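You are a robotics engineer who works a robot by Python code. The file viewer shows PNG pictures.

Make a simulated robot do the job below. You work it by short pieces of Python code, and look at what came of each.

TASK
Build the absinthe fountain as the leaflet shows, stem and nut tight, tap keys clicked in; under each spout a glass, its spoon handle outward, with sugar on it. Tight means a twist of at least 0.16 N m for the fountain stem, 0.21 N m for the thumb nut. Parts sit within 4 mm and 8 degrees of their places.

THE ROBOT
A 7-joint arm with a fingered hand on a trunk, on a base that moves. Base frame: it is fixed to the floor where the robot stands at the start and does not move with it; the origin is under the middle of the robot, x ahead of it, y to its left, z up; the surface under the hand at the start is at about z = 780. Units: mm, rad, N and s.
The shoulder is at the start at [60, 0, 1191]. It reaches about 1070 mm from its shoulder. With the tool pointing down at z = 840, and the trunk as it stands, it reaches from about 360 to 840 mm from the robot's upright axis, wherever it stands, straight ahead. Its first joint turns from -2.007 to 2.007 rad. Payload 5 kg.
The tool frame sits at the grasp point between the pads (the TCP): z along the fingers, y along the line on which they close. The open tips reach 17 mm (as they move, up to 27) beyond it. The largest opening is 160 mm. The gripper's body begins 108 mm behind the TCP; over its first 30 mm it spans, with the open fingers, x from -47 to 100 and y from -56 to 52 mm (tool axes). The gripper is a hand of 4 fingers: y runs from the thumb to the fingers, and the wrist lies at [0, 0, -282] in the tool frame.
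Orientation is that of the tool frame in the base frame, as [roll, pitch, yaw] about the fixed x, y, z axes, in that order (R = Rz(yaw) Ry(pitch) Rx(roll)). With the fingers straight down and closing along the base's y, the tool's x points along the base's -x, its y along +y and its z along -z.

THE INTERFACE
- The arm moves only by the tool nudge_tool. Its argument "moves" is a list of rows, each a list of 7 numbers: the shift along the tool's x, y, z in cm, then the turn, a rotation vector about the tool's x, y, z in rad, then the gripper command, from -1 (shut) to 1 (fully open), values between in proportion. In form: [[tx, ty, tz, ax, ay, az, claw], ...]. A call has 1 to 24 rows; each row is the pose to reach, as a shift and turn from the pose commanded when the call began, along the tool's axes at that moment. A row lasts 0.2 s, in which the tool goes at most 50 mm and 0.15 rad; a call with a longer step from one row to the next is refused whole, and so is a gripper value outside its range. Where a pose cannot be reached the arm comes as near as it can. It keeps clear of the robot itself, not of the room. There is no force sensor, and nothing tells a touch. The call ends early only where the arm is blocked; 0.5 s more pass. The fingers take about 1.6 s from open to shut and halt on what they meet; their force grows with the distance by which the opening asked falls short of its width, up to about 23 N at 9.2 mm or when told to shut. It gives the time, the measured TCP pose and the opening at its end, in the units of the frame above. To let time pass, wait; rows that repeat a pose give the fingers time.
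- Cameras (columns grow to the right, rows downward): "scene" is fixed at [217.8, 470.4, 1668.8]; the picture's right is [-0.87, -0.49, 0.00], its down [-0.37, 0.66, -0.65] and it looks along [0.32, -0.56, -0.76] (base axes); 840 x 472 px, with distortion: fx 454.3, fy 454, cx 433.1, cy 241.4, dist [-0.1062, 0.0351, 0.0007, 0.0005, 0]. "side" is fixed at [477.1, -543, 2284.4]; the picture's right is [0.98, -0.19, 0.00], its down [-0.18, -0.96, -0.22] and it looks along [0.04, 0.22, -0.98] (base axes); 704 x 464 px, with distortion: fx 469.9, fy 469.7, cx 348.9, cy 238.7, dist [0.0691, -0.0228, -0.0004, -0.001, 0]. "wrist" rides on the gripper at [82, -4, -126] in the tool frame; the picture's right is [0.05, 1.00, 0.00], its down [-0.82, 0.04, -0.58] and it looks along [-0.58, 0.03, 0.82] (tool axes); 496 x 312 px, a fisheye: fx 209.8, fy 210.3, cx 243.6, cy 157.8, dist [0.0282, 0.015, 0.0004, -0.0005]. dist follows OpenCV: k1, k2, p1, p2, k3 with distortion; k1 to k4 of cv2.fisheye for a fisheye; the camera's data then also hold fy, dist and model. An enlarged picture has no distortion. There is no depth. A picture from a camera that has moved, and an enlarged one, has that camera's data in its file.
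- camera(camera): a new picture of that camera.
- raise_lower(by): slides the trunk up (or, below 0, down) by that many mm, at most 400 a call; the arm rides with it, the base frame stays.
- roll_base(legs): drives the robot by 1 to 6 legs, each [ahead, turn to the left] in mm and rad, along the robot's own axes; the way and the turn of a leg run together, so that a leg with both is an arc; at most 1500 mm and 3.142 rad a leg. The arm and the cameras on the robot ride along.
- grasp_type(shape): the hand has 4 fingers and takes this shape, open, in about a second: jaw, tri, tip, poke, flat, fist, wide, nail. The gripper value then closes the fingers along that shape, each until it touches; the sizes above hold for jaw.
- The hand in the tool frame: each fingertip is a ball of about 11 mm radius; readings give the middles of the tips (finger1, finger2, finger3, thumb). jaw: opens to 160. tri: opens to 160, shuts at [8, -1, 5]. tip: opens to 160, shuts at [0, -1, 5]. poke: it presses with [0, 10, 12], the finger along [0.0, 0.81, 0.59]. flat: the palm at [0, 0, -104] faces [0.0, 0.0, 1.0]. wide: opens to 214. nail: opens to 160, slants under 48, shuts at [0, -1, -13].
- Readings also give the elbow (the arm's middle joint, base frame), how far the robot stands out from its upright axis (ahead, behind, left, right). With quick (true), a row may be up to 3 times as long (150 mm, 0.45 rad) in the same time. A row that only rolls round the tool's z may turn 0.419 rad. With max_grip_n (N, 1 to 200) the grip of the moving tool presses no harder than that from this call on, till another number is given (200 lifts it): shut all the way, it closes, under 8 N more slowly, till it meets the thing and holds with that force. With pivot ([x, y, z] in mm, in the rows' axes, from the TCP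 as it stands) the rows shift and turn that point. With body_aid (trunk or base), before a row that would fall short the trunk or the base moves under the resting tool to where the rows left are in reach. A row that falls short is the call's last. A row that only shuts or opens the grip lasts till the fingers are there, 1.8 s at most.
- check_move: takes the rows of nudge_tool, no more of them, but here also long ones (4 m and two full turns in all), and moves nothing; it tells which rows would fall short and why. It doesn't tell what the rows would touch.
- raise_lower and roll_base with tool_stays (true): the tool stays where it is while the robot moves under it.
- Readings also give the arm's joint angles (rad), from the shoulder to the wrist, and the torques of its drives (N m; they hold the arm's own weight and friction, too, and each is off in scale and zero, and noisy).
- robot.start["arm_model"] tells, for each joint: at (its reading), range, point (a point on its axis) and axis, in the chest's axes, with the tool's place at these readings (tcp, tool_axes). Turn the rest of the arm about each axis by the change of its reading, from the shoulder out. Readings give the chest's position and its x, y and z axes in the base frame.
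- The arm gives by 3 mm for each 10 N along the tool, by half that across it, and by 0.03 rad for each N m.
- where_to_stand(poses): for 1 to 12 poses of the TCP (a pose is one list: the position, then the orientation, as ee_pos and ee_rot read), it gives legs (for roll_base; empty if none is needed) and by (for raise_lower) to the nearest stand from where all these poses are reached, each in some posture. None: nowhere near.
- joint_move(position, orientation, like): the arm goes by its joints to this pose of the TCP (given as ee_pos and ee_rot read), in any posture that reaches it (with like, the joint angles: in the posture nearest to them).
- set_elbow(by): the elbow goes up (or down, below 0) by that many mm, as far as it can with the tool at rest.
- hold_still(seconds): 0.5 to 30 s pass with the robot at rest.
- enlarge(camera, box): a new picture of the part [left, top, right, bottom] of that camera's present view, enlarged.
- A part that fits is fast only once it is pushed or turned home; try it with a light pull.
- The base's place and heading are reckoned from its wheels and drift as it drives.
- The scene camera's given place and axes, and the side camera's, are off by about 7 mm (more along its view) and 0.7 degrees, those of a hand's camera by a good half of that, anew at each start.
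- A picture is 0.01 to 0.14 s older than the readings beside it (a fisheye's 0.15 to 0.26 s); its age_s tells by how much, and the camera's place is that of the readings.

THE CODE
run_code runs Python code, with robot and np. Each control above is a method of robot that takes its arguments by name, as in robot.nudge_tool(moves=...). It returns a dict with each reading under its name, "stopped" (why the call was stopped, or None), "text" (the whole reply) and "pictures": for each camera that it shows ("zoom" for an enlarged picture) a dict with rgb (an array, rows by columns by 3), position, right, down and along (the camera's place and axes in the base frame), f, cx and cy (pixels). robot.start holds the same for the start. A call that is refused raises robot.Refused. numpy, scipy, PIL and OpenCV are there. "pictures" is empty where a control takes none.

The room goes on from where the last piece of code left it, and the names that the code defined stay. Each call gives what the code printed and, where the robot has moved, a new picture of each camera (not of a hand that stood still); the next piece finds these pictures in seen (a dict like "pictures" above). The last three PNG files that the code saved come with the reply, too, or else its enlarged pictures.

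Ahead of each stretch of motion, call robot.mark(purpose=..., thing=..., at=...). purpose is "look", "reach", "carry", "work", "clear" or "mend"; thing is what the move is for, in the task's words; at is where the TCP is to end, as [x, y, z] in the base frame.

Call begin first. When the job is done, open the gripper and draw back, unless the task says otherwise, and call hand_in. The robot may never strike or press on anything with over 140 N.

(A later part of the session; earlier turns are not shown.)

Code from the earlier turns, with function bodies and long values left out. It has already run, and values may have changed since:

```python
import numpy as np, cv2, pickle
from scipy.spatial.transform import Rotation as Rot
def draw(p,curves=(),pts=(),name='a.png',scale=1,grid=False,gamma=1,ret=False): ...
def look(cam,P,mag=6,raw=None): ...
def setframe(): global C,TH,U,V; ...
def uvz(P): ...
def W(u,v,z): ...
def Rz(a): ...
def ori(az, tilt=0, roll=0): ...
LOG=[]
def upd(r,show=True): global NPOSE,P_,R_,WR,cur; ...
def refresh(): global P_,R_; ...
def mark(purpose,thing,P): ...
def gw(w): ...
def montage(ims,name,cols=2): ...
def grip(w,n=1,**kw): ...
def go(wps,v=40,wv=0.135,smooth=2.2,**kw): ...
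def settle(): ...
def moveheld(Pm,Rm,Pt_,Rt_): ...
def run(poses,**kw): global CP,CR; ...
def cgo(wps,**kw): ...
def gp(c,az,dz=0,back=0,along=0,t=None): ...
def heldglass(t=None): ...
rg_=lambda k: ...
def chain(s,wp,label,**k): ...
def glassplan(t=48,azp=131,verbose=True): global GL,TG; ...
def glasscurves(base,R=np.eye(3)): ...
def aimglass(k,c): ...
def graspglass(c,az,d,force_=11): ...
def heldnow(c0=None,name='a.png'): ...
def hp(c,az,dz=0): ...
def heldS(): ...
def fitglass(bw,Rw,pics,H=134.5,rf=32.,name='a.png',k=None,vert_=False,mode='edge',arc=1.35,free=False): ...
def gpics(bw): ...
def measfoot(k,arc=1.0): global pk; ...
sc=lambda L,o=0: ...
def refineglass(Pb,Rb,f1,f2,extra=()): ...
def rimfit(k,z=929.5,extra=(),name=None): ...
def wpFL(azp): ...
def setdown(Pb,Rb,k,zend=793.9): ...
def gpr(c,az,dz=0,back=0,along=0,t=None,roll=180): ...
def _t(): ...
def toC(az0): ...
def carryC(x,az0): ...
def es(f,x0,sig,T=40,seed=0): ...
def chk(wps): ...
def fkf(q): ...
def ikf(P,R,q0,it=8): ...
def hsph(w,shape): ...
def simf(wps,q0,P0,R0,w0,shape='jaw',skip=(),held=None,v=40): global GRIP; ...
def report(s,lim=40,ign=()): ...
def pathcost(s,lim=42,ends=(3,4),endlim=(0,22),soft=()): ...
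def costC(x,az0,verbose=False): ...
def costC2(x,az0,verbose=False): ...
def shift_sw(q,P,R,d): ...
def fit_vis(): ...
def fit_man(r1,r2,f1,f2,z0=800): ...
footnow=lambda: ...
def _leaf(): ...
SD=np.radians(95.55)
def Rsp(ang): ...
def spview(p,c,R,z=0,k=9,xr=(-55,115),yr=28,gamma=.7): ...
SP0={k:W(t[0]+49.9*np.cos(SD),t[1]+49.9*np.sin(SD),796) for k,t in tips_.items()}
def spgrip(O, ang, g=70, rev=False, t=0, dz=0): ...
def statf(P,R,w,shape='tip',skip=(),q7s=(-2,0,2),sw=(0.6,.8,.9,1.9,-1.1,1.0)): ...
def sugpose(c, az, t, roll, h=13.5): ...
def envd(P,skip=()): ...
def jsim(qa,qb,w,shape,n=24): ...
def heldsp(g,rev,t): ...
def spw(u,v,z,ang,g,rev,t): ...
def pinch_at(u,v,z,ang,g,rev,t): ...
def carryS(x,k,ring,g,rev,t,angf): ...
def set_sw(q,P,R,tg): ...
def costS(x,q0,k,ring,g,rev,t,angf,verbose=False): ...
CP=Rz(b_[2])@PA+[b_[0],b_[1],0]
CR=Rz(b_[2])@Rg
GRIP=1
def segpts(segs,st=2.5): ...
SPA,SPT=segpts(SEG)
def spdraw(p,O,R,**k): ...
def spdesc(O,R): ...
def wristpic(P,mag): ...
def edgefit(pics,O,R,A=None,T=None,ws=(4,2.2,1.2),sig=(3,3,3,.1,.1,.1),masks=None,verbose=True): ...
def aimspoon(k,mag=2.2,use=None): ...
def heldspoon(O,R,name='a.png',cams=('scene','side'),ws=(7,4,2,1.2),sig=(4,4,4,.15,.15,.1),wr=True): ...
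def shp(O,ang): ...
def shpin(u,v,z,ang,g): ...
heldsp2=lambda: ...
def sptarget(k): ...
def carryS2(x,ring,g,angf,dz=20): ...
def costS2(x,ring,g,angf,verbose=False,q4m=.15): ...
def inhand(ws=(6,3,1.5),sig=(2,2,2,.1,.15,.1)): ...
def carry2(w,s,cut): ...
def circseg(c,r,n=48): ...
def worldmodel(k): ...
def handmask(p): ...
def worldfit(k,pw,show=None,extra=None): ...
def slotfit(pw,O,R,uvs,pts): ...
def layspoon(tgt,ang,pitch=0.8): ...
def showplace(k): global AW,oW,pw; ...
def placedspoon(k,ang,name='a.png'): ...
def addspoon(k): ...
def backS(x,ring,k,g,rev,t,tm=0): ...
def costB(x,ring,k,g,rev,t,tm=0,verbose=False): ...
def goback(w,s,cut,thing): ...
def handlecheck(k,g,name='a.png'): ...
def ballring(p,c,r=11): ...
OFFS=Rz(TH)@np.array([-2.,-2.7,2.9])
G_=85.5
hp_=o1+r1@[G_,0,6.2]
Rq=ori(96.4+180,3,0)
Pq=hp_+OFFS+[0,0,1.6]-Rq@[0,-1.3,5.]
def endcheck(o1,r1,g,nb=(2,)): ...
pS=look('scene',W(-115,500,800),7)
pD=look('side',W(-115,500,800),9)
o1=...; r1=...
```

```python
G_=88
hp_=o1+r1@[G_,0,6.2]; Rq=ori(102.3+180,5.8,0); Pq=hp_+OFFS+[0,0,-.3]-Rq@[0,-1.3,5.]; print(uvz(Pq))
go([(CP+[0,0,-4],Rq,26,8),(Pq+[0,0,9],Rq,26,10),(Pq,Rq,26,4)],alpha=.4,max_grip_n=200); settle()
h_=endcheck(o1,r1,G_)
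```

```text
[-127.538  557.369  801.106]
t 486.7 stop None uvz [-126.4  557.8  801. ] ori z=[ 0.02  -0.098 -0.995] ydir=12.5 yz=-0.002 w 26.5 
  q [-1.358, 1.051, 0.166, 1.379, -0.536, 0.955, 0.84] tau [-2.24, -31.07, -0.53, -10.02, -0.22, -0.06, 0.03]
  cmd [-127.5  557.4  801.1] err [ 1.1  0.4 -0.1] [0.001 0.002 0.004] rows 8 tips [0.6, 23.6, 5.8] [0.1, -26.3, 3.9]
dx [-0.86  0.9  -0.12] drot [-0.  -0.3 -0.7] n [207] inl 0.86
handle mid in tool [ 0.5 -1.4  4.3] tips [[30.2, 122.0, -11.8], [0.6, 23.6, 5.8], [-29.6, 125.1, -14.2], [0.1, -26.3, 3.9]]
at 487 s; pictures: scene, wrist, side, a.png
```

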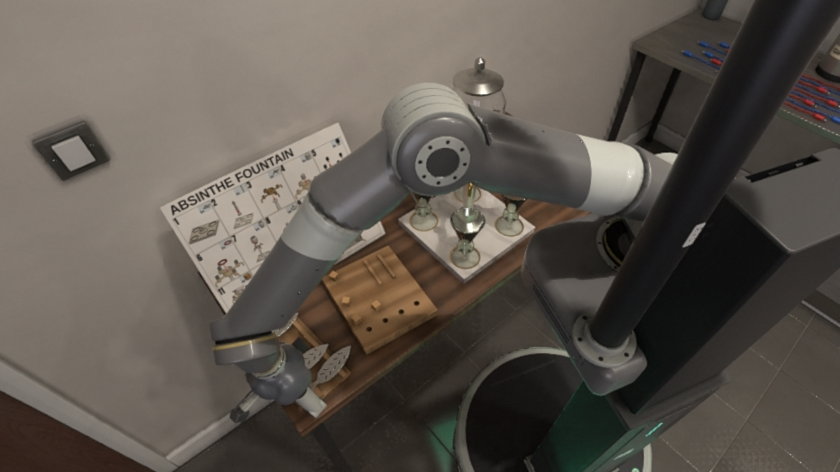

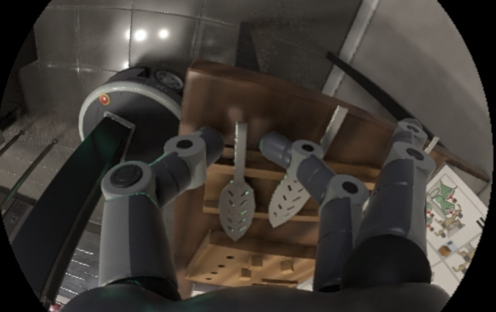

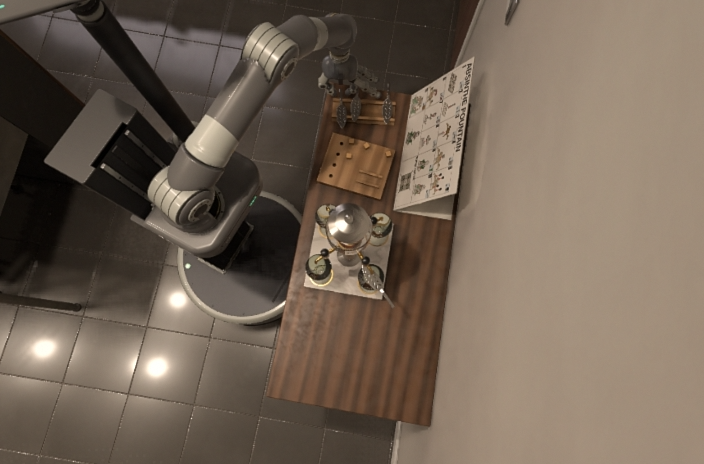

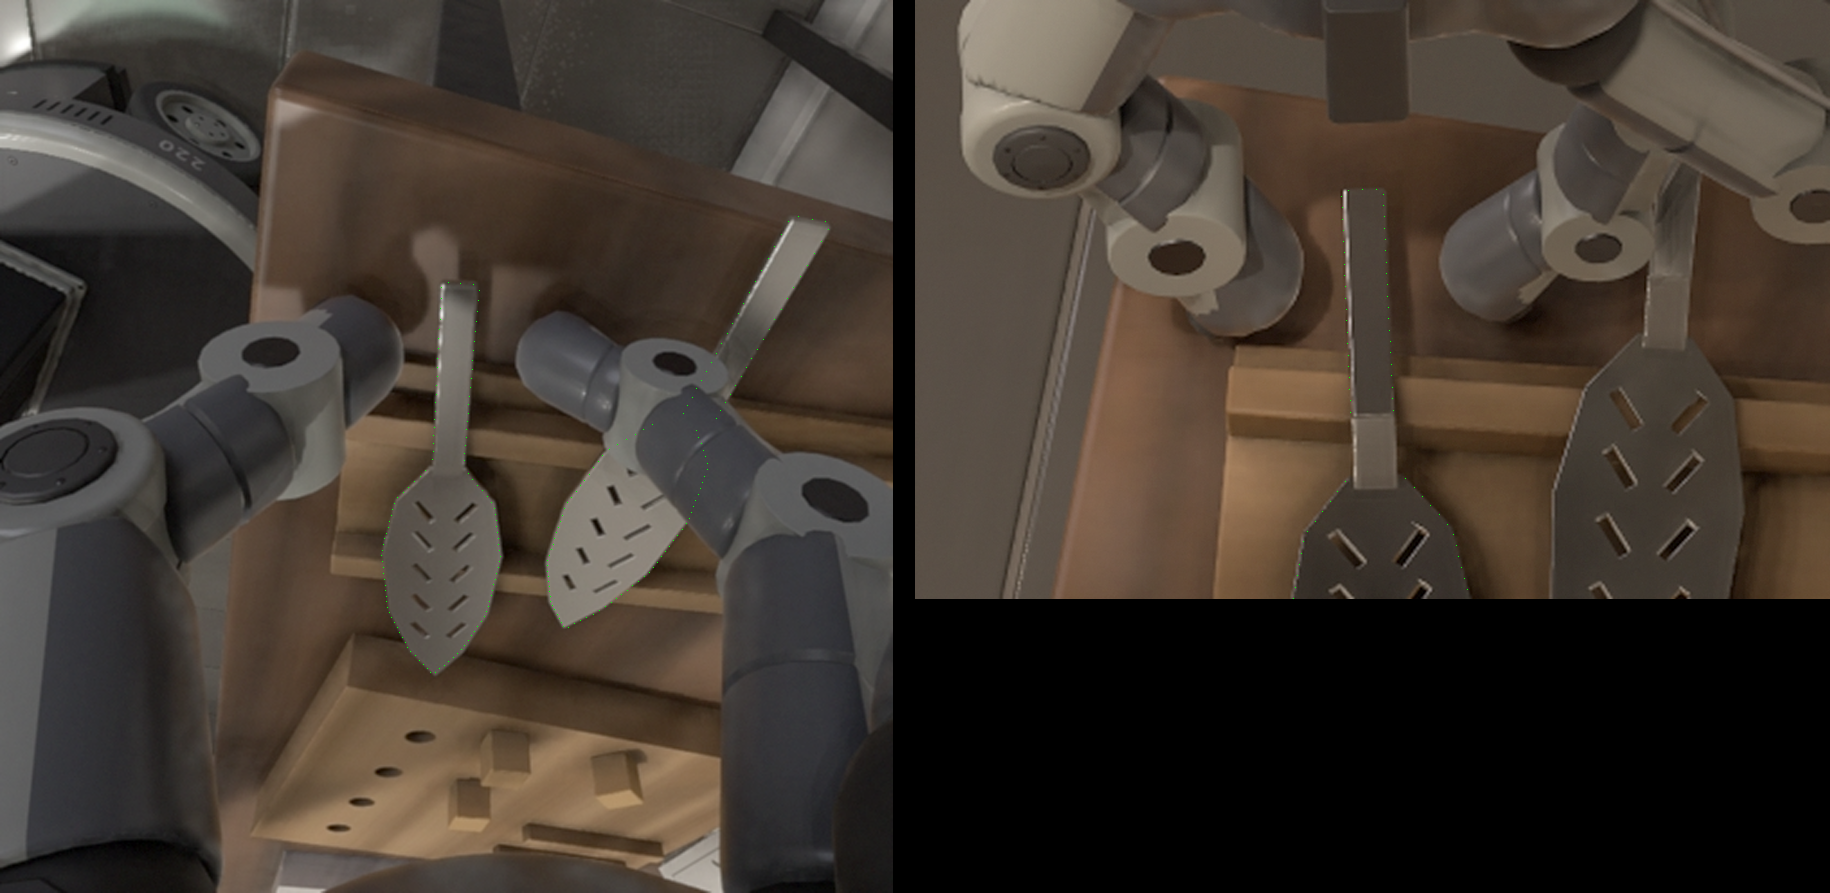

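```python
Pq=CP+[0,0,-1.2]
run([(Pq,CR,gw(12)),(Pq,CR,gw(4))],alpha=0); print(cur['fingertips'])
def pinchpic():
    pz=wristpic(P_+R_@[0,0,5],6); tp_=[P_+R_@np.array(cur['fingertips'][i]) for i in (1,3)]
    return draw(pz,[ballring(pz,c) for c in tp_],ret=True,gamma=.6,scale=1.5)
im1=pinchpic()
def pivoted(o,r,x,dp):
    piv=o+r@[x,0,-1.7]; dR=Rot.from_rotvec(-np.radians(dp)*r[:,1]).as_matrix(); return piv+dR@(o-piv),dR@r
im2=None
if cur['width']>3:
    oa,ra=pivoted(o1,r1,4,5.7); ob,rb=pivoted(oa,ra,-6,3.2)
    Pa,Ra=moveheld(o1+OFFS,r1,oa+OFFS,ra); Pb_,Rb_=moveheld(o1+OFFS,r1,ob+OFFS,rb); P0_,R0_=CP.copy(),CR.copy()
    cgo([(Pa,Ra,None,4),(Pb_,Rb_,None,4)],alpha=0); print(cur['width'],cur['fingertips']); im2=pinchpic()
    hs_=heldspoon(ob,rb,name='b.png')
montage([im1]+([im2] if im2 is not None else []),'a.png',2)
```

```text
t 488.9 stop None uvz [-127.9  555.2  798.3] ori z=[ 0.02  -0.098 -0.995] ydir=12.5 yz=-0.002 w 6.8 
  q [-1.358, 1.051, 0.166, 1.384, -0.536, 0.948, 0.845] tau [-1.57, -30.17, -0.67, -10.63, -0.25, -0.04, 0.0]
  cmd [-127.1  557.5  799.9] err [-0.9 -2.4 -1.6] [0.001 0.001 0.003] rows 2 tips [1.0, 9.3, 4.9] [-0.1, -15.5, 2.5]
[[29.6, 111.2, -3.2], [1.0, 9.3, 4.9], [-30.3, 112.2, -4.5], [-0.1, -15.5, 2.5]]
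t 490.3 stop None uvz [-126.   554.9  813.6] ori z=[-0.013  0.048 -0.999] ydir=12.5 yz=-0.003 w 6.5 
  q [-1.257, 0.967, 0.234, 1.536, -0.459, 0.735, 0.857] tau [-1.38, -28.69, 1.12, -10.17, -0.1, -0.25, -0.09]
  cmd [-126.9  556.   813.5] err [ 0.9 -1.1  0.1] [-0.005  0.001 -0.   ] rows 6 tips [-0.2, 10.8, 6.1] [-0.1, -15.5, 2.5]
6.5 [[30.6, 107.9, -1.1], [-0.2, 10.8, 6.1], [-29.3, 95.0, 4.5], [-0.1, -15.5, 2.5]]
dx [ 1.92  0.27 -0.03] drot [-0.8  0.5  0.4] n [105, 112] inl 0.79
fixed: O [-108.4  474.7  796.1] head 102.8 pitch(handle up) 2.7 roll -1.5
dx [-1.67  0.92  5.78] drot [ 2.1 -0.1 -0. ] n [120] inl 0.88
wrist: O [-109.   472.6  801.8] head 102.8 pitch(handle up) 2.8 roll 0.6
at 490 s; pictures: scene, wrist, side, b.png, a.png
```

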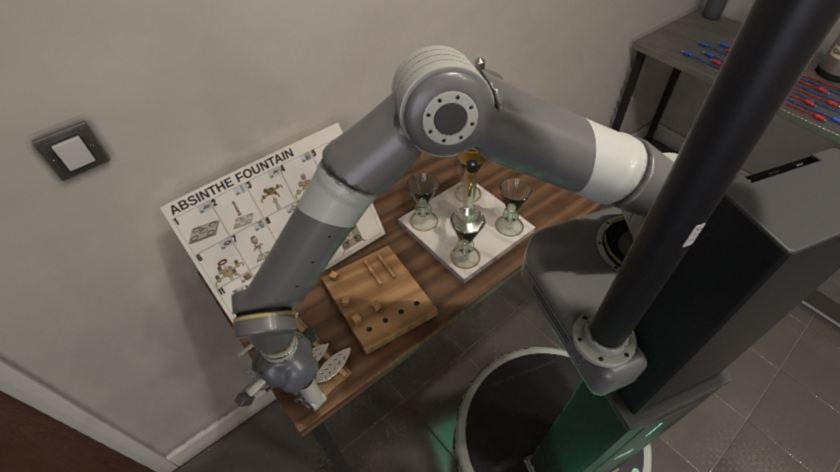

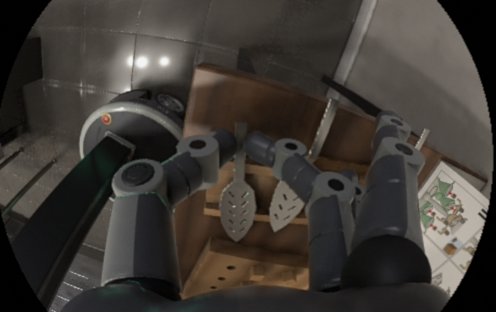

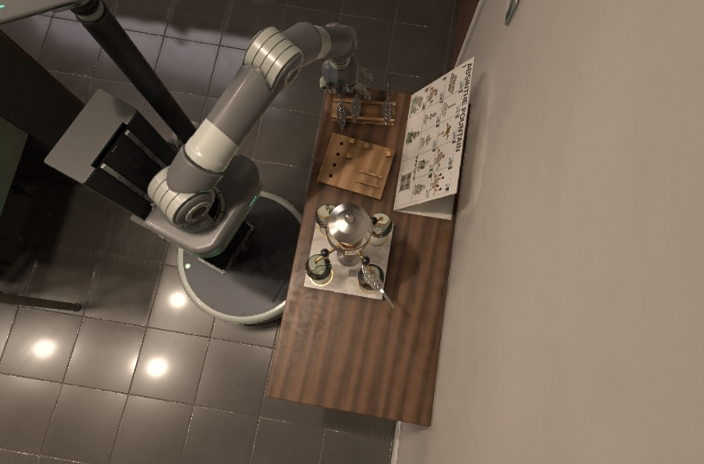

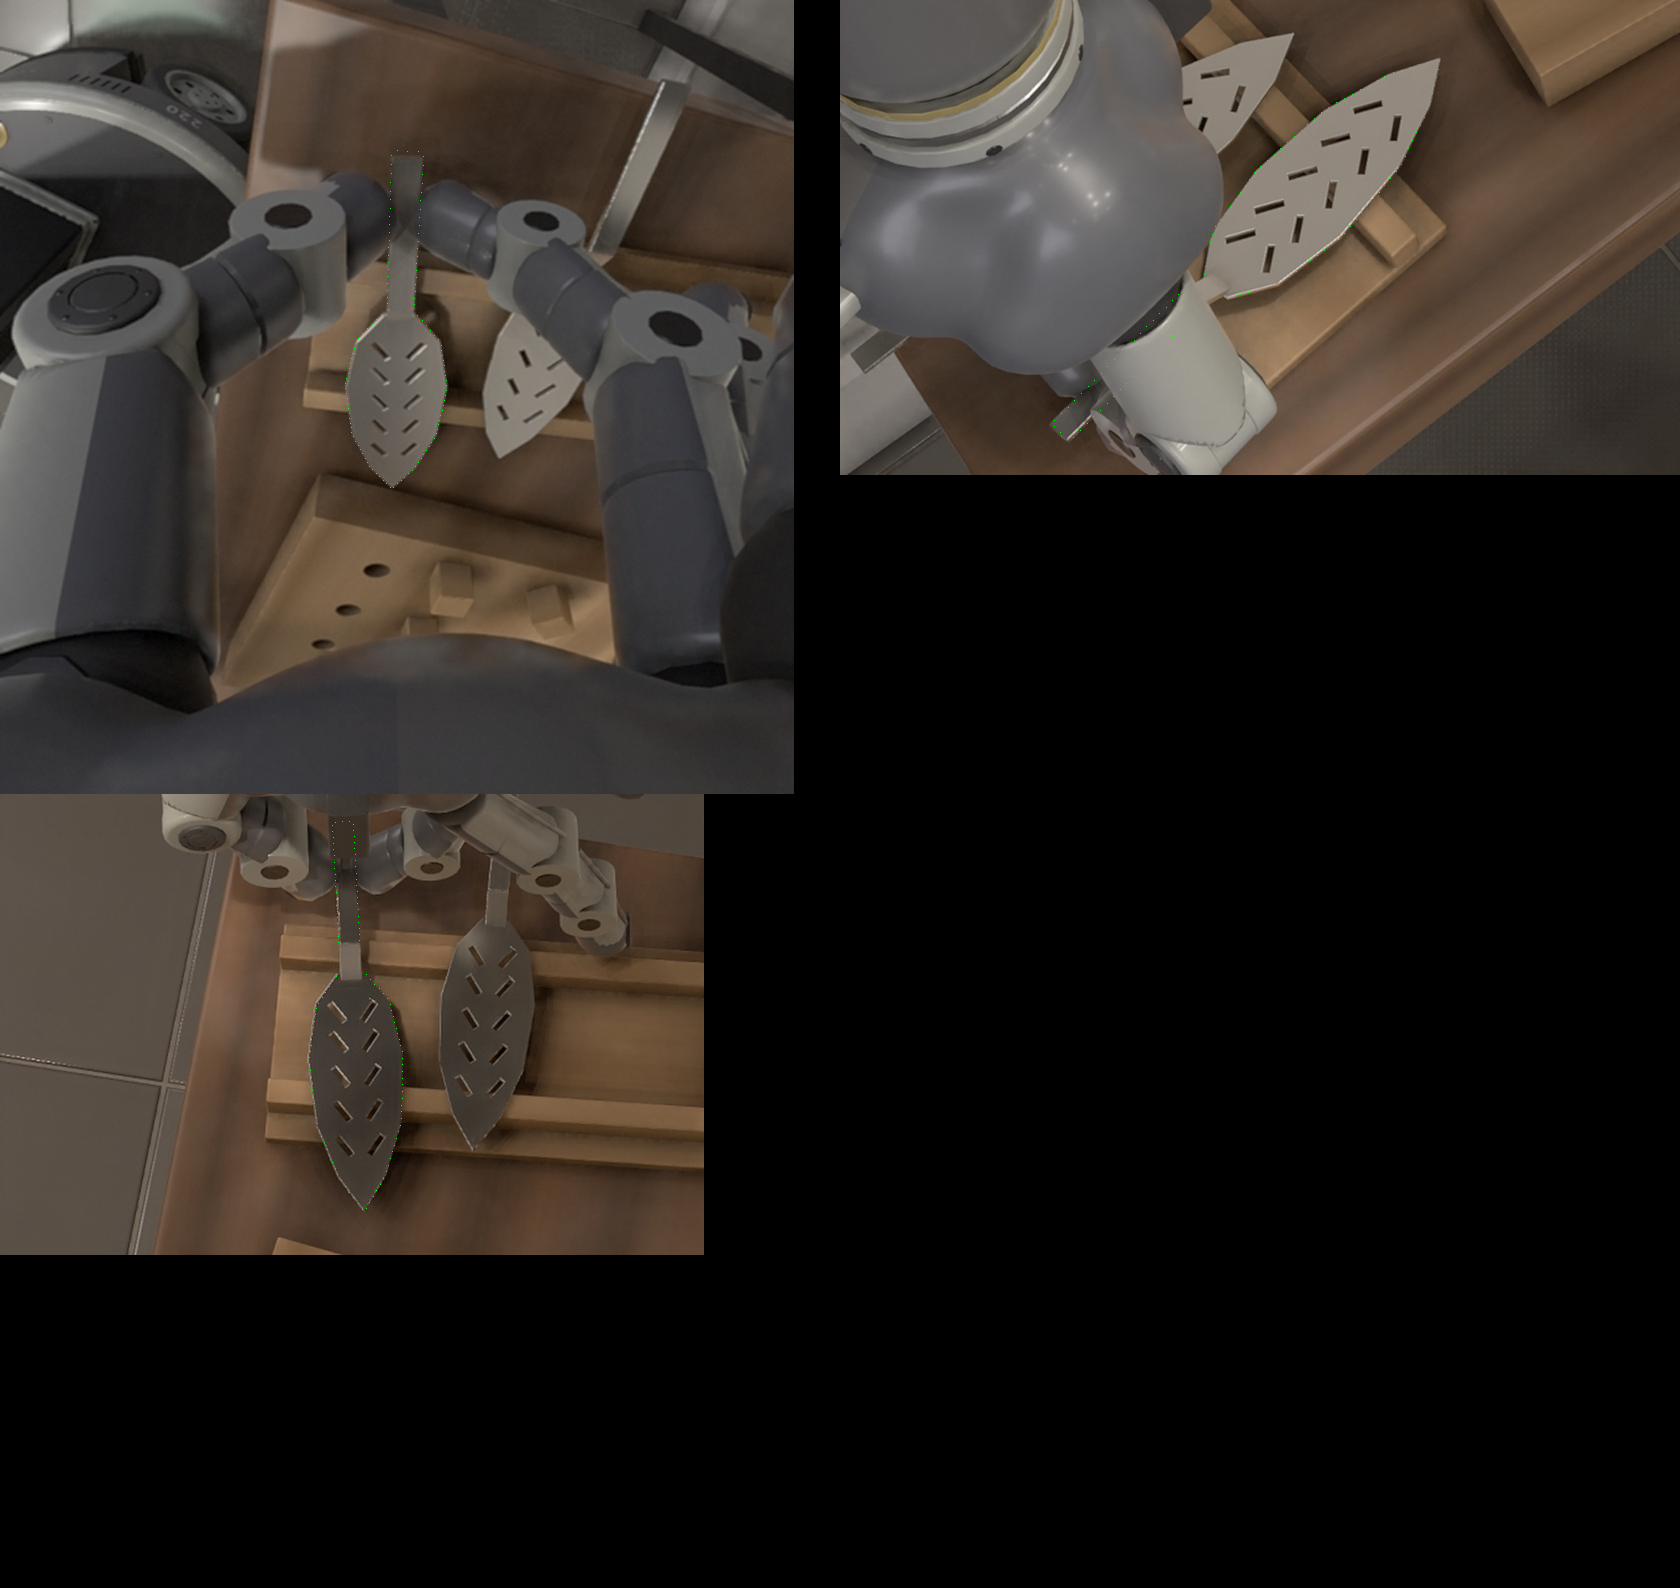

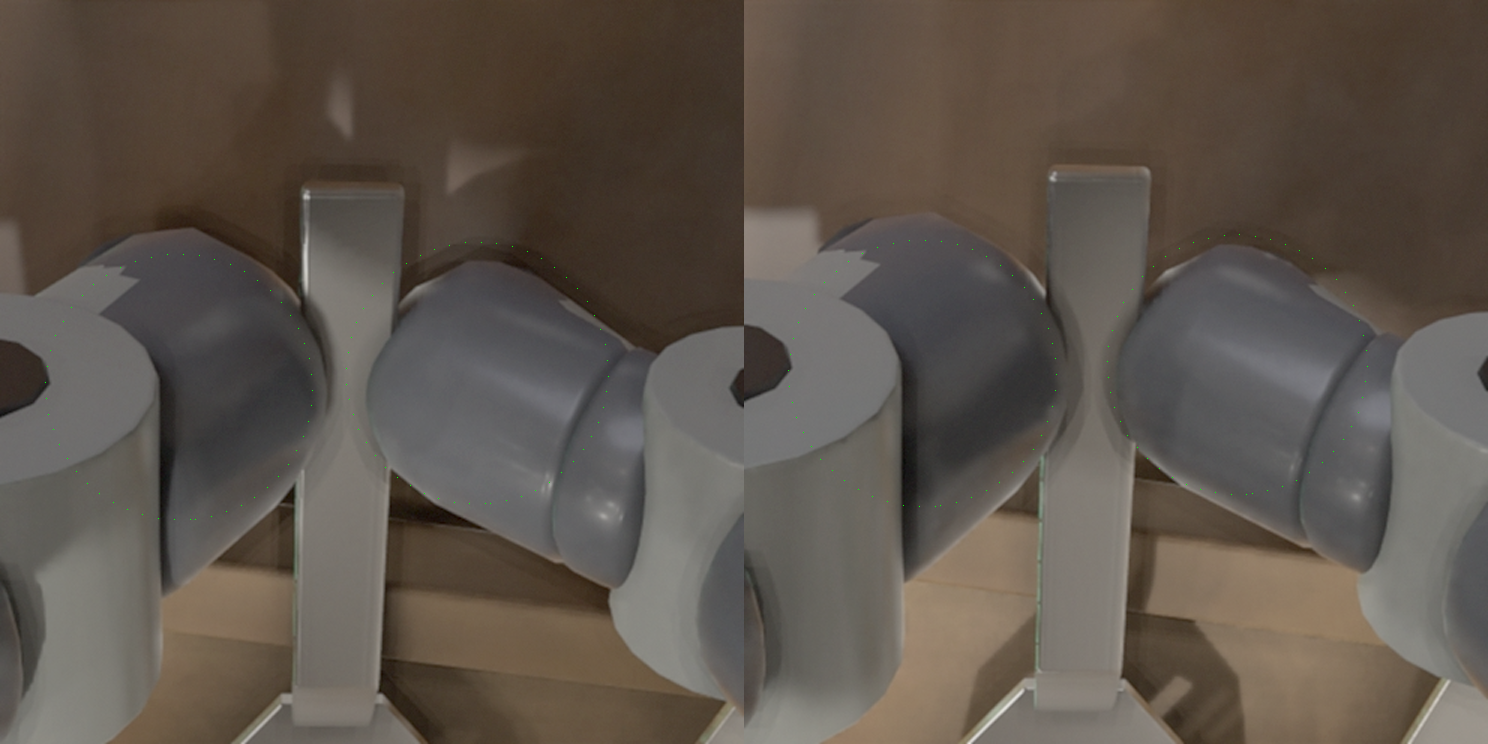

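```python
OFFS=Rz(TH)@np.array([-2.,-3.8,0.8])
oc,rc=hs_[0],hs_[1]; rc=Rsp(np.radians(102.8))@Rot.from_rotvec([0,-np.radians(2.7),0]).as_matrix()
od=oc+Rsp(np.radians(102.8))[:,0]*30.5; od[2]=796; re_=Rsp(np.radians(102.8)); o_d,r_d=pivoted(od,re_,-36,2.5)
Pa,Ra=moveheld(oc+OFFS,rc,o_d+OFFS,r_d); Pb_,Rb_=moveheld(oc+OFFS,rc,od+OFFS+[0,0,.3],re_); print(uvz(CP),uvz(Pa),uvz(Pb_))
cgo([(Pa,Ra,None,7),(Pb_,Rb_,None,3)],alpha=0); print(cur['width'],cur['fingertips'])
hs_=heldspoon(od,re_,name='b.png')
montage([pinchpic()],'a.png',1)
```

```text
[-126.924  556.05   813.528] [-133.67   585.742  814.685] [-133.834  586.461  809.617]
t 492.4 stop None uvz [-132.9  587.5  809.8] ori z=[-0.001  0.012 -1.   ] ydir=12.4 yz=0.002 w 6.5 
  q [-1.328, 1.03, 0.211, 1.396, -0.487, 0.85, 0.853] tau [-1.79, -31.13, -0.2, -10.16, -0.27, -0.26, 0.01]
  cmd [-133.8  586.5  809.6] err [1.  1.  0.2] [ 0.005 -0.001 -0.001] rows 9 tips [-0.2, 10.8, 6.1] [-0.1, -15.5, 2.5]
6.5 [[30.6, 107.9, -1.1], [-0.2, 10.8, 6.1], [-29.3, 95.0, 4.5], [-0.1, -15.5, 2.5]]
dx [ 0.17 -0.94 -0.04] drot [-0.9 -0.9 -0. ] n [105, 115] inl 0.86
fixed: O [-114.3  504.8  796. ] head 102.8 pitch(handle up) 0.9 roll -0.9
dx [-0.81  1.9   4.21] drot [ 2.3 -0.2 -0.2] n [121] inl 0.84
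wrist: O [-116.   503.5  800.1] head 102.6 pitch(handle up) 1.1 roll 1.5
at 492 s; pictures: scene, wrist, side, b.png, a.png
```

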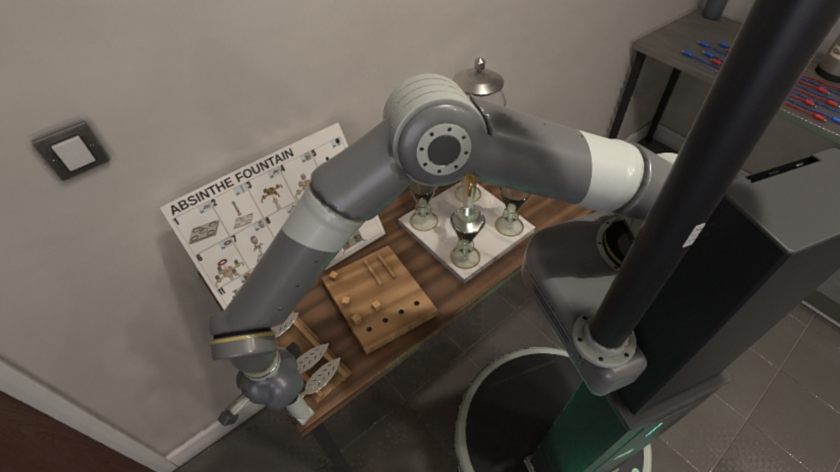

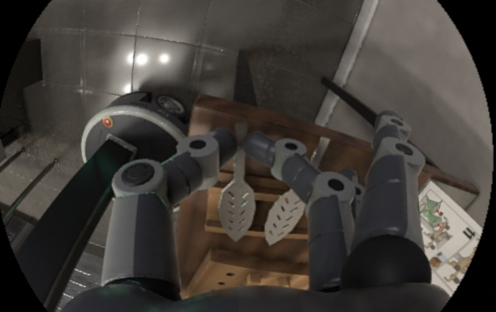

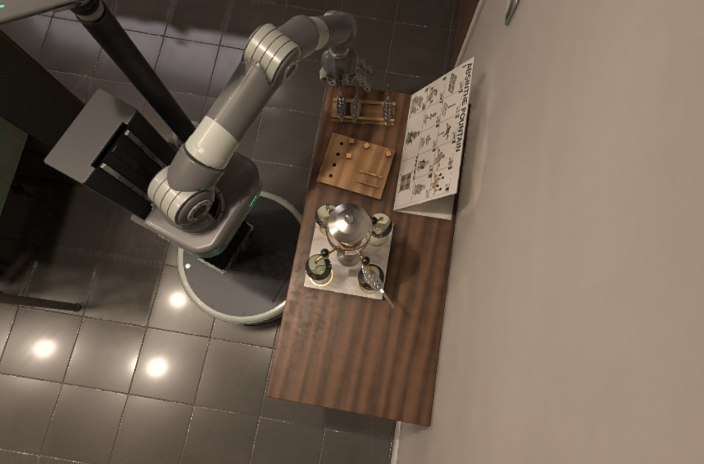

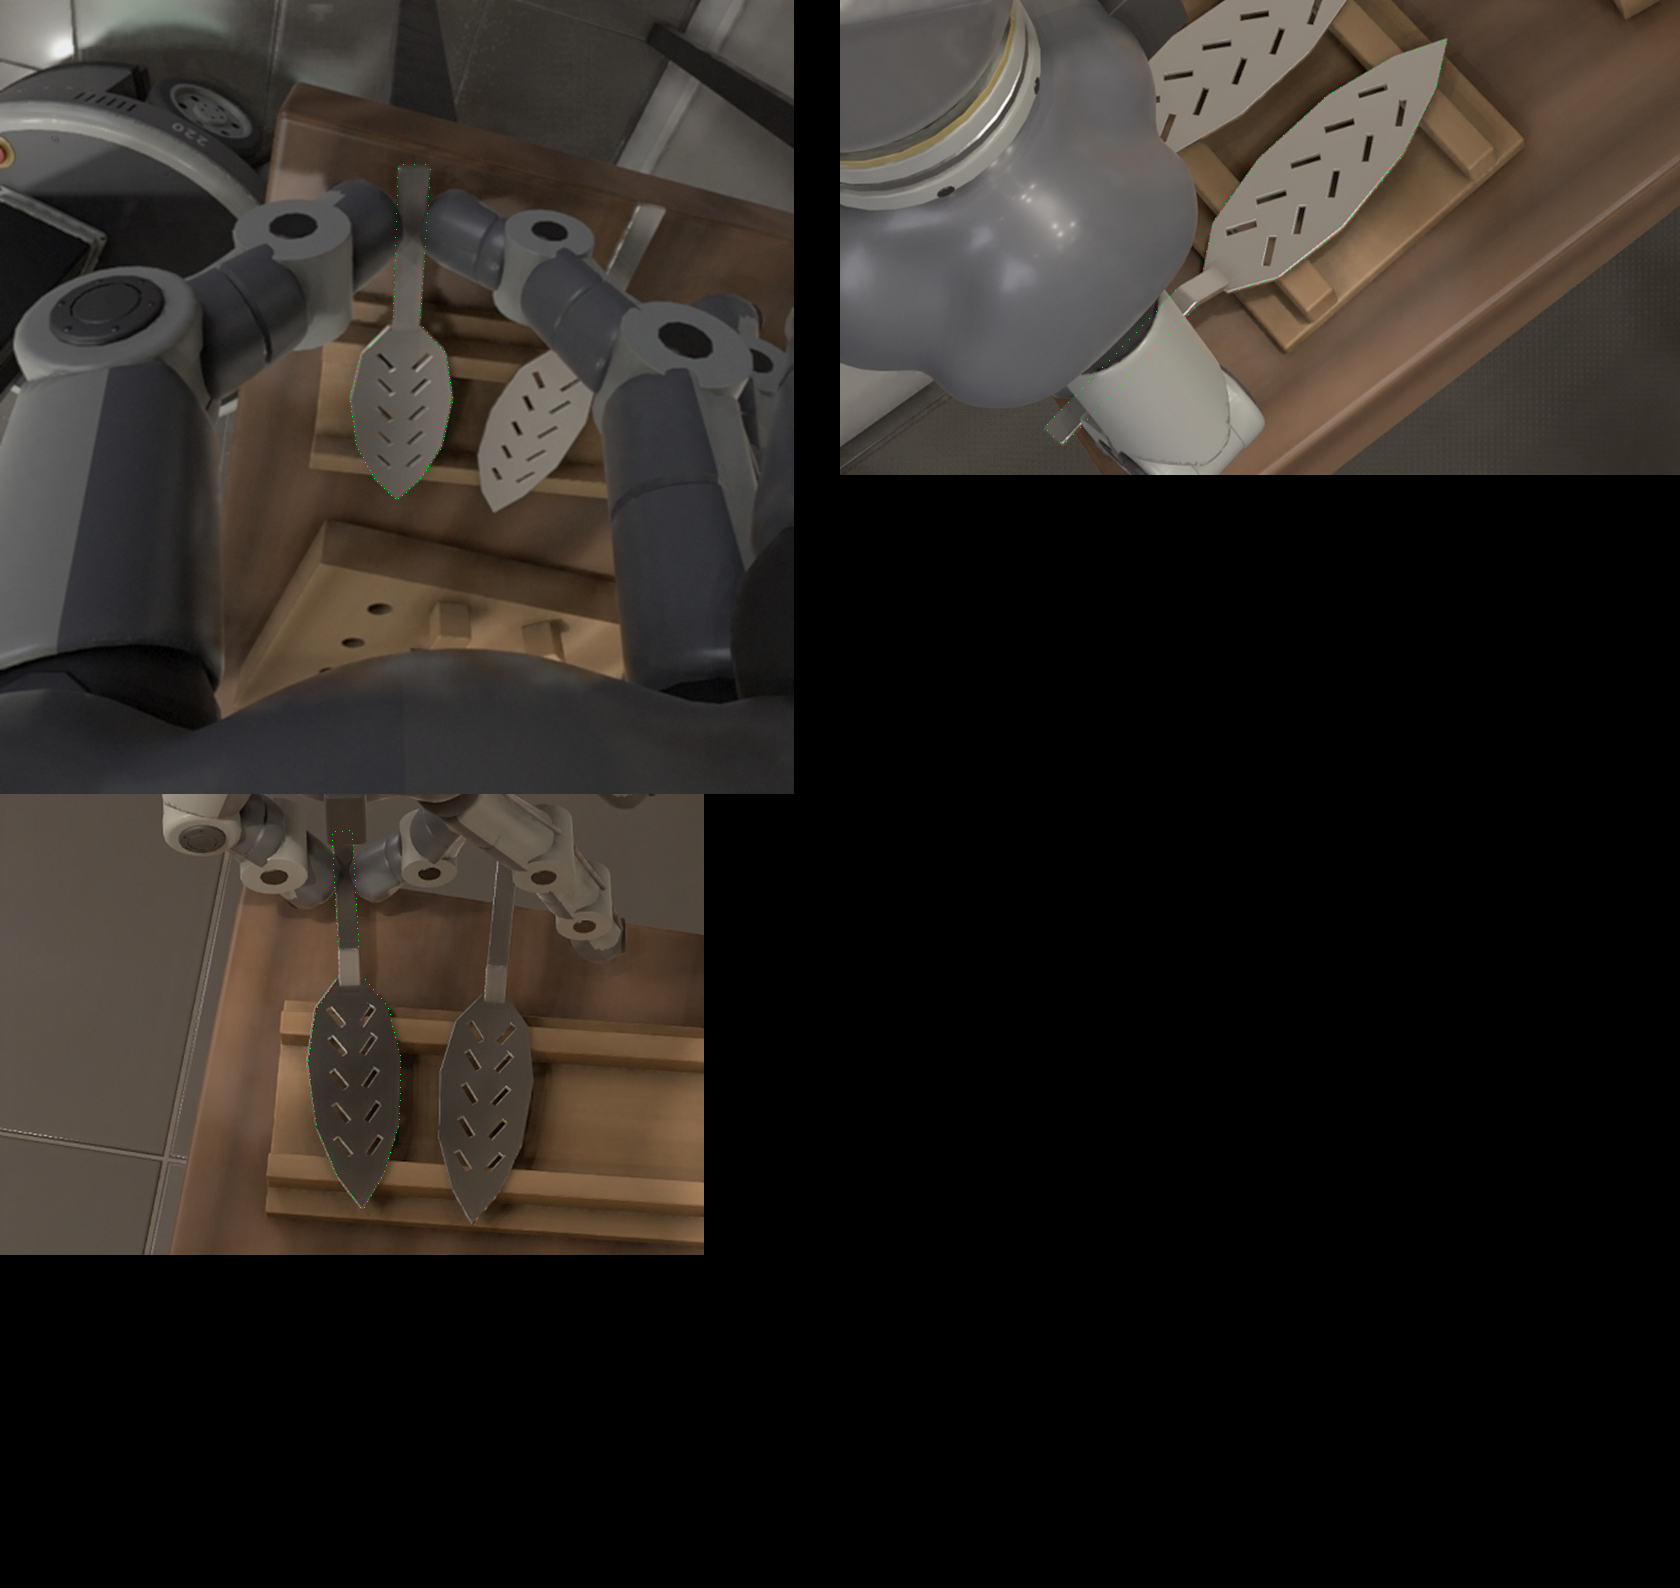

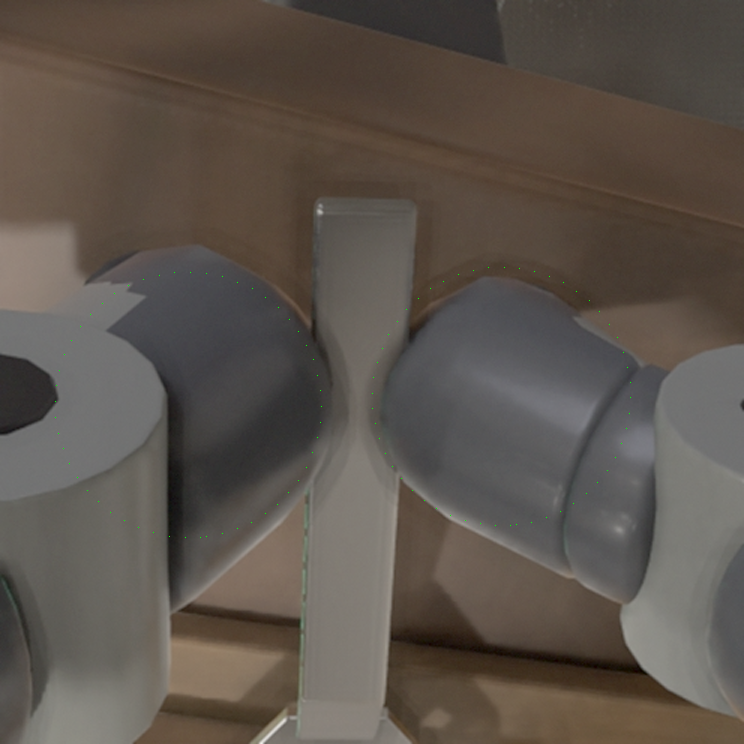

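```python
grip(24)
pS=look('scene',W(-118,530,800),7); pD=look('side',W(-118,530,800),9)
o1,r1=edgefit([pS,pD],hs_[0],Rsp(np.radians(102.8)),ws=(3,2,1.2),sig=(3,3,.5,.005,.005,.05),masks=[lambda A,uv:A[:,0]<56,lambda A,uv:A[:,0]<85]); print(spdesc(o1,r1))
G_=63.5; hd_=np.degrees(np.arctan2(*(Rz(-TH)@r1)[1::-1,0]))
hp_=o1+r1@[G_,0,6.2]; Rq=ori(hd_+180,-3,0); Pq=hp_+OFFS-Rq@[0,-1.8,4.3]; print(uvz(Pq),hd_)
mark('reach','spoon',Pq)
go([(Pq,Rq,24,8)],alpha=.4); settle()
def pinchcheck(o1,r1,g):
    # lateral/axial from the hand camera, height from the readings
    pw=wristpic(o1+OFFS+r1[:,0]*50,2.2)
    o,r=edgefit([pw],o1+OFFS,r1,sig=(2,2,.05,.003,.003,.02),masks=[lambda A,uv:A[:,0]>-20],verbose=False)
    h=R_.T@(o+r@[g,0,6.2]-P_); print('handle mid in tool',h.round(1),'tips',cur['fingertips'][1],cur['fingertips'][3])
    pd=look('side',o1+r1[:,0]*g,14); tp_=[P_+R_@np.array(cur['fingertips'][i]) for i in (1,3)]
    montage([draw(pw,[o+SPA@r.T],ret=True,gamma=.75,scale=1.6),draw(pd,[o1+SPA@r1.T]+[ballring(pd,c-OFFS) for c in tp_],ret=True,gamma=.75,scale=1.4)],'a.png',2); return h
h_=pinchcheck(o1,r1,G_)
```

```text
t 493.9 stop None uvz [-132.7  587.7  809.5] ori z=[-0.     0.012 -1.   ] ydir=12.4 yz=0.003 w 25.2 
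  q [-1.328, 1.031, 0.211, 1.396, -0.487, 0.85, 0.855] tau [-1.53, -30.23, 0.25, -10.69, -0.15, -0.15, -0.08]
  cmd [-133.8  586.5  809.6] err [ 1.1  1.2 -0.1] [ 0.005 -0.002 -0.001] rows 1 tips [0.0, 21.8, 6.3] [0.5, -23.8, 4.1]
dx [-0.31 -0.31 -0.51] drot [-0.2 -0.  -0.2] n [78, 102] inl 0.75
O [-113.9  504.6  795.5] head 102.6 pitch(handle up) 0.0 roll -0.2
[-128.056  562.901  806.779] 102.64679230951262
t 495.3 stop None uvz [-127.4  562.2  807.5] ori z=[-0.012  0.046 -0.999] ydir=12.6 yz=-0.002 w 25.2 
  q [-1.271, 0.988, 0.229, 1.508, -0.459, 0.744, 0.857] tau [-1.89, -28.73, 1.06, -10.18, -0.22, -0.12, -0.05]
  cmd [-128.1  562.9  806.8] err [ 0.7 -0.7  0.7] [-0.006  0.    -0.002] rows 6 tips [0.0, 21.8, 6.3] [0.5, -23.8, 4.1]
handle mid in tool [-0.2 -1.2  4.8] tips [0.0, 21.8, 6.3] [0.5, -23.8, 4.1]
at 496 s; pictures: scene, wrist, side, a.png
```

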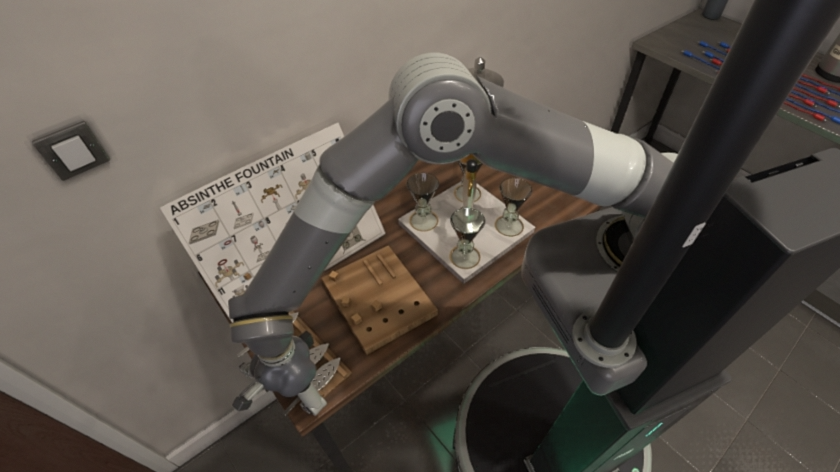

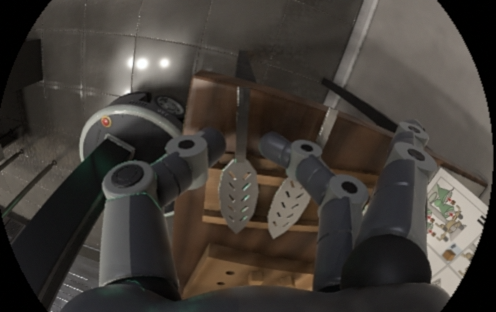

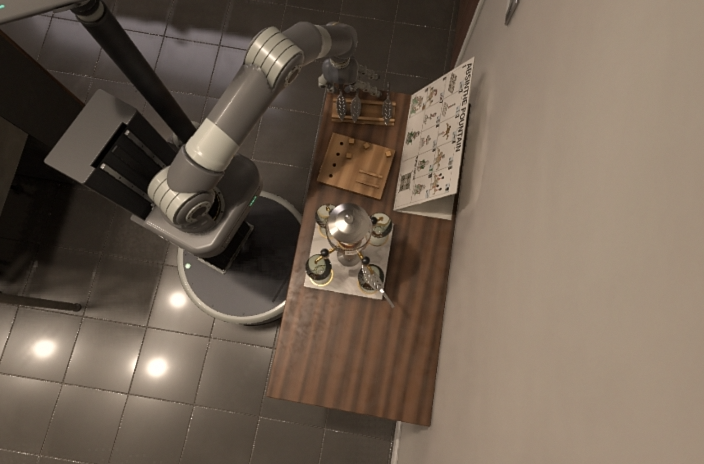

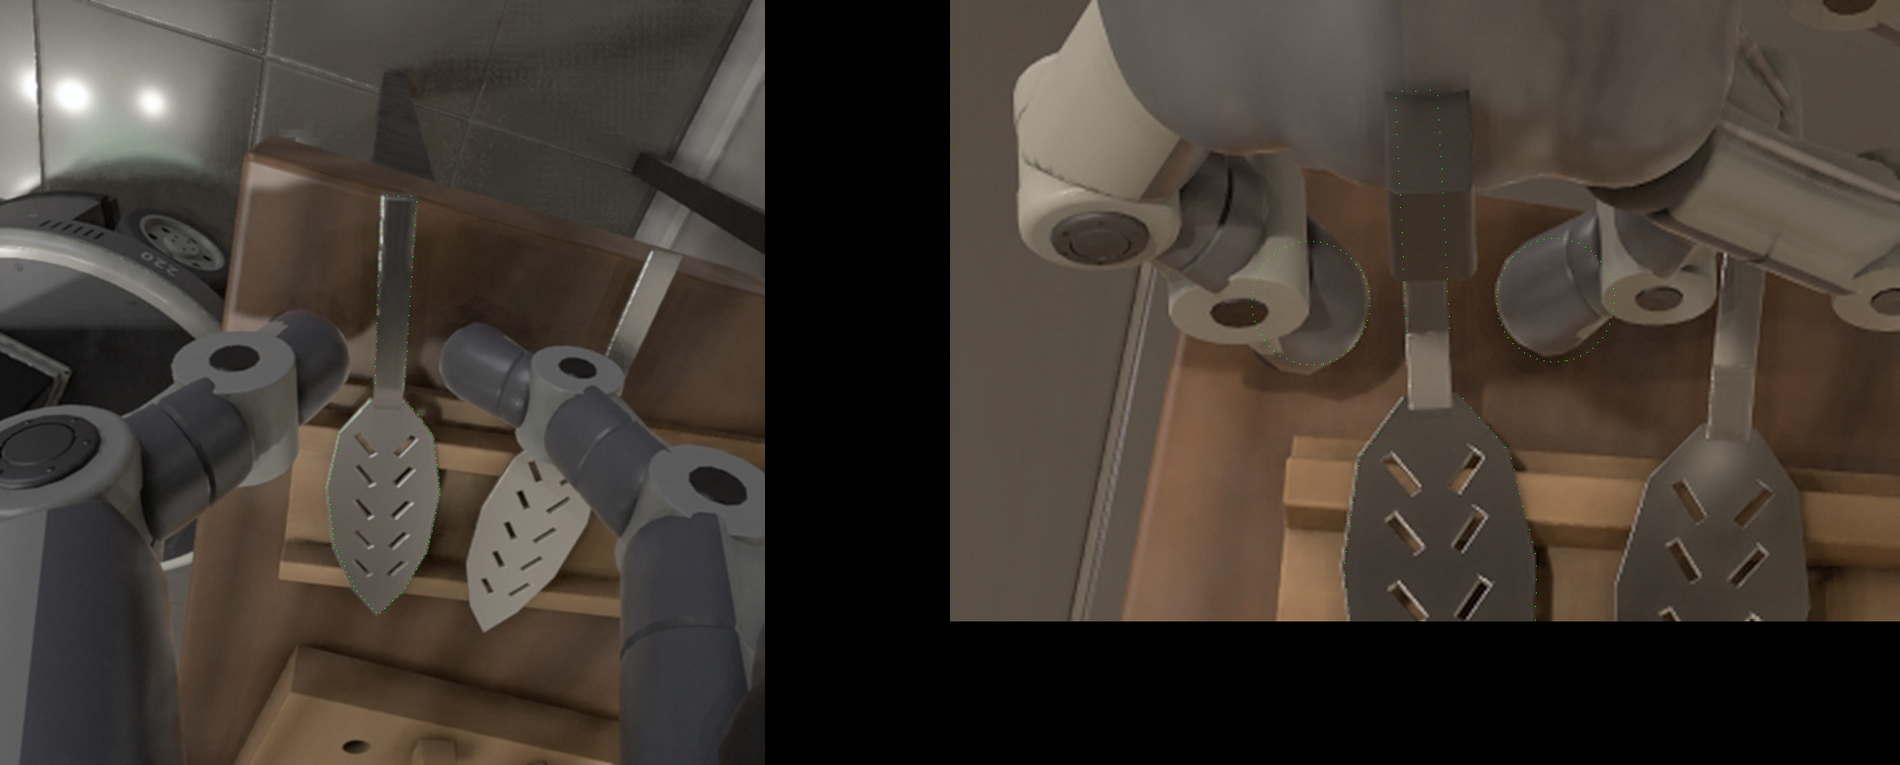

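```python
def pinchlift(o1,r1,nextP):
    run([(CP,CR,gw(12)),(CP,CR,gw(5.2)),(CP,CR,gw(1.5))],alpha=0); print(cur['fingertips']); im1=pinchpic(); ims=[im1]; out=None
    if cur['width']>3:
        mark('carry','spoon',nextP)
        run([(CP+[0,0,z],CR,GRIP) for z in (1.5,4,9,15,22,27.5,30)],alpha=.25); settle(); print(cur['width'],cur['fingertips']); ims.append(pinchpic())
        out=heldspoon(o1+[0,0,27],r1@Rot.from_rotvec([0,-.05,0]).as_matrix(),name='b.png')
    montage(ims,'a.png',2); return out
hs_=pinchlift(o1,r1,spgrip(sptarget('NL'),135,G_)[0])
```

```text
t 497.7 stop None uvz [-127.6  562.2  807.3] ori z=[-0.01   0.044 -0.999] ydir=12.5 yz=-0.001 w 9.7 
  q [-1.271, 0.988, 0.229, 1.506, -0.461, 0.745, 0.857] tau [-1.87, -29.38, 0.55, -9.59, -0.17, -0.24, -0.07]
  cmd [-127.8  562.6  807.1] err [ 0.2 -0.4  0.2] [-0.005 -0.001 -0.002] rows 3 tips [0.0, 10.2, 3.9] [1.1, -14.5, 2.2]
[[29.7, 103.2, -0.1], [0.0, 10.2, 3.9], [-29.5, 103.0, 0.6], [1.1, -14.5, 2.2]]
t 499.5 stop None uvz [-128.6  562.2  836.8] ori z=[-0.01   0.044 -0.999] ydir=12.5 yz=-0.001 w 9.6 
  q [-1.265, 0.934, 0.236, 1.522, -0.459, 0.792, 0.836] tau [-1.55, -28.57, 0.46, -10.92, -0.21, -0.12, -0.15]
  cmd [-127.8  562.6  837.1] err [-0.8 -0.4 -0.3] [-0.005 -0.001 -0.002] rows 7 tips [0.0, 10.2, 3.9] [0.5, -15.4, 3.6]
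9.6 [[29.8, 93.2, 4.3], [0.0, 10.2, 3.9], [-29.9, 95.0, 3.9], [0.5, -15.4, 3.6]]
dx [ 1.62  0.17 -0.96] drot [-3.3 -0.7 -0.3] n [95, 103] inl 0.86
fixed: O [-114.5  506.2  821.6] head 102.3 pitch(handle up) 3.6 roll -3.4
dx [-1.45  3.07  2.33] drot [-4.9  3.3 -0.8] n [119] inl 0.76
wrist: O [-117.3  503.9  823.6] head 101.2 pitch(handle up) 0.4 roll -8.3
at 500 s; pictures: scene, wrist, side, b.png, a.png
```

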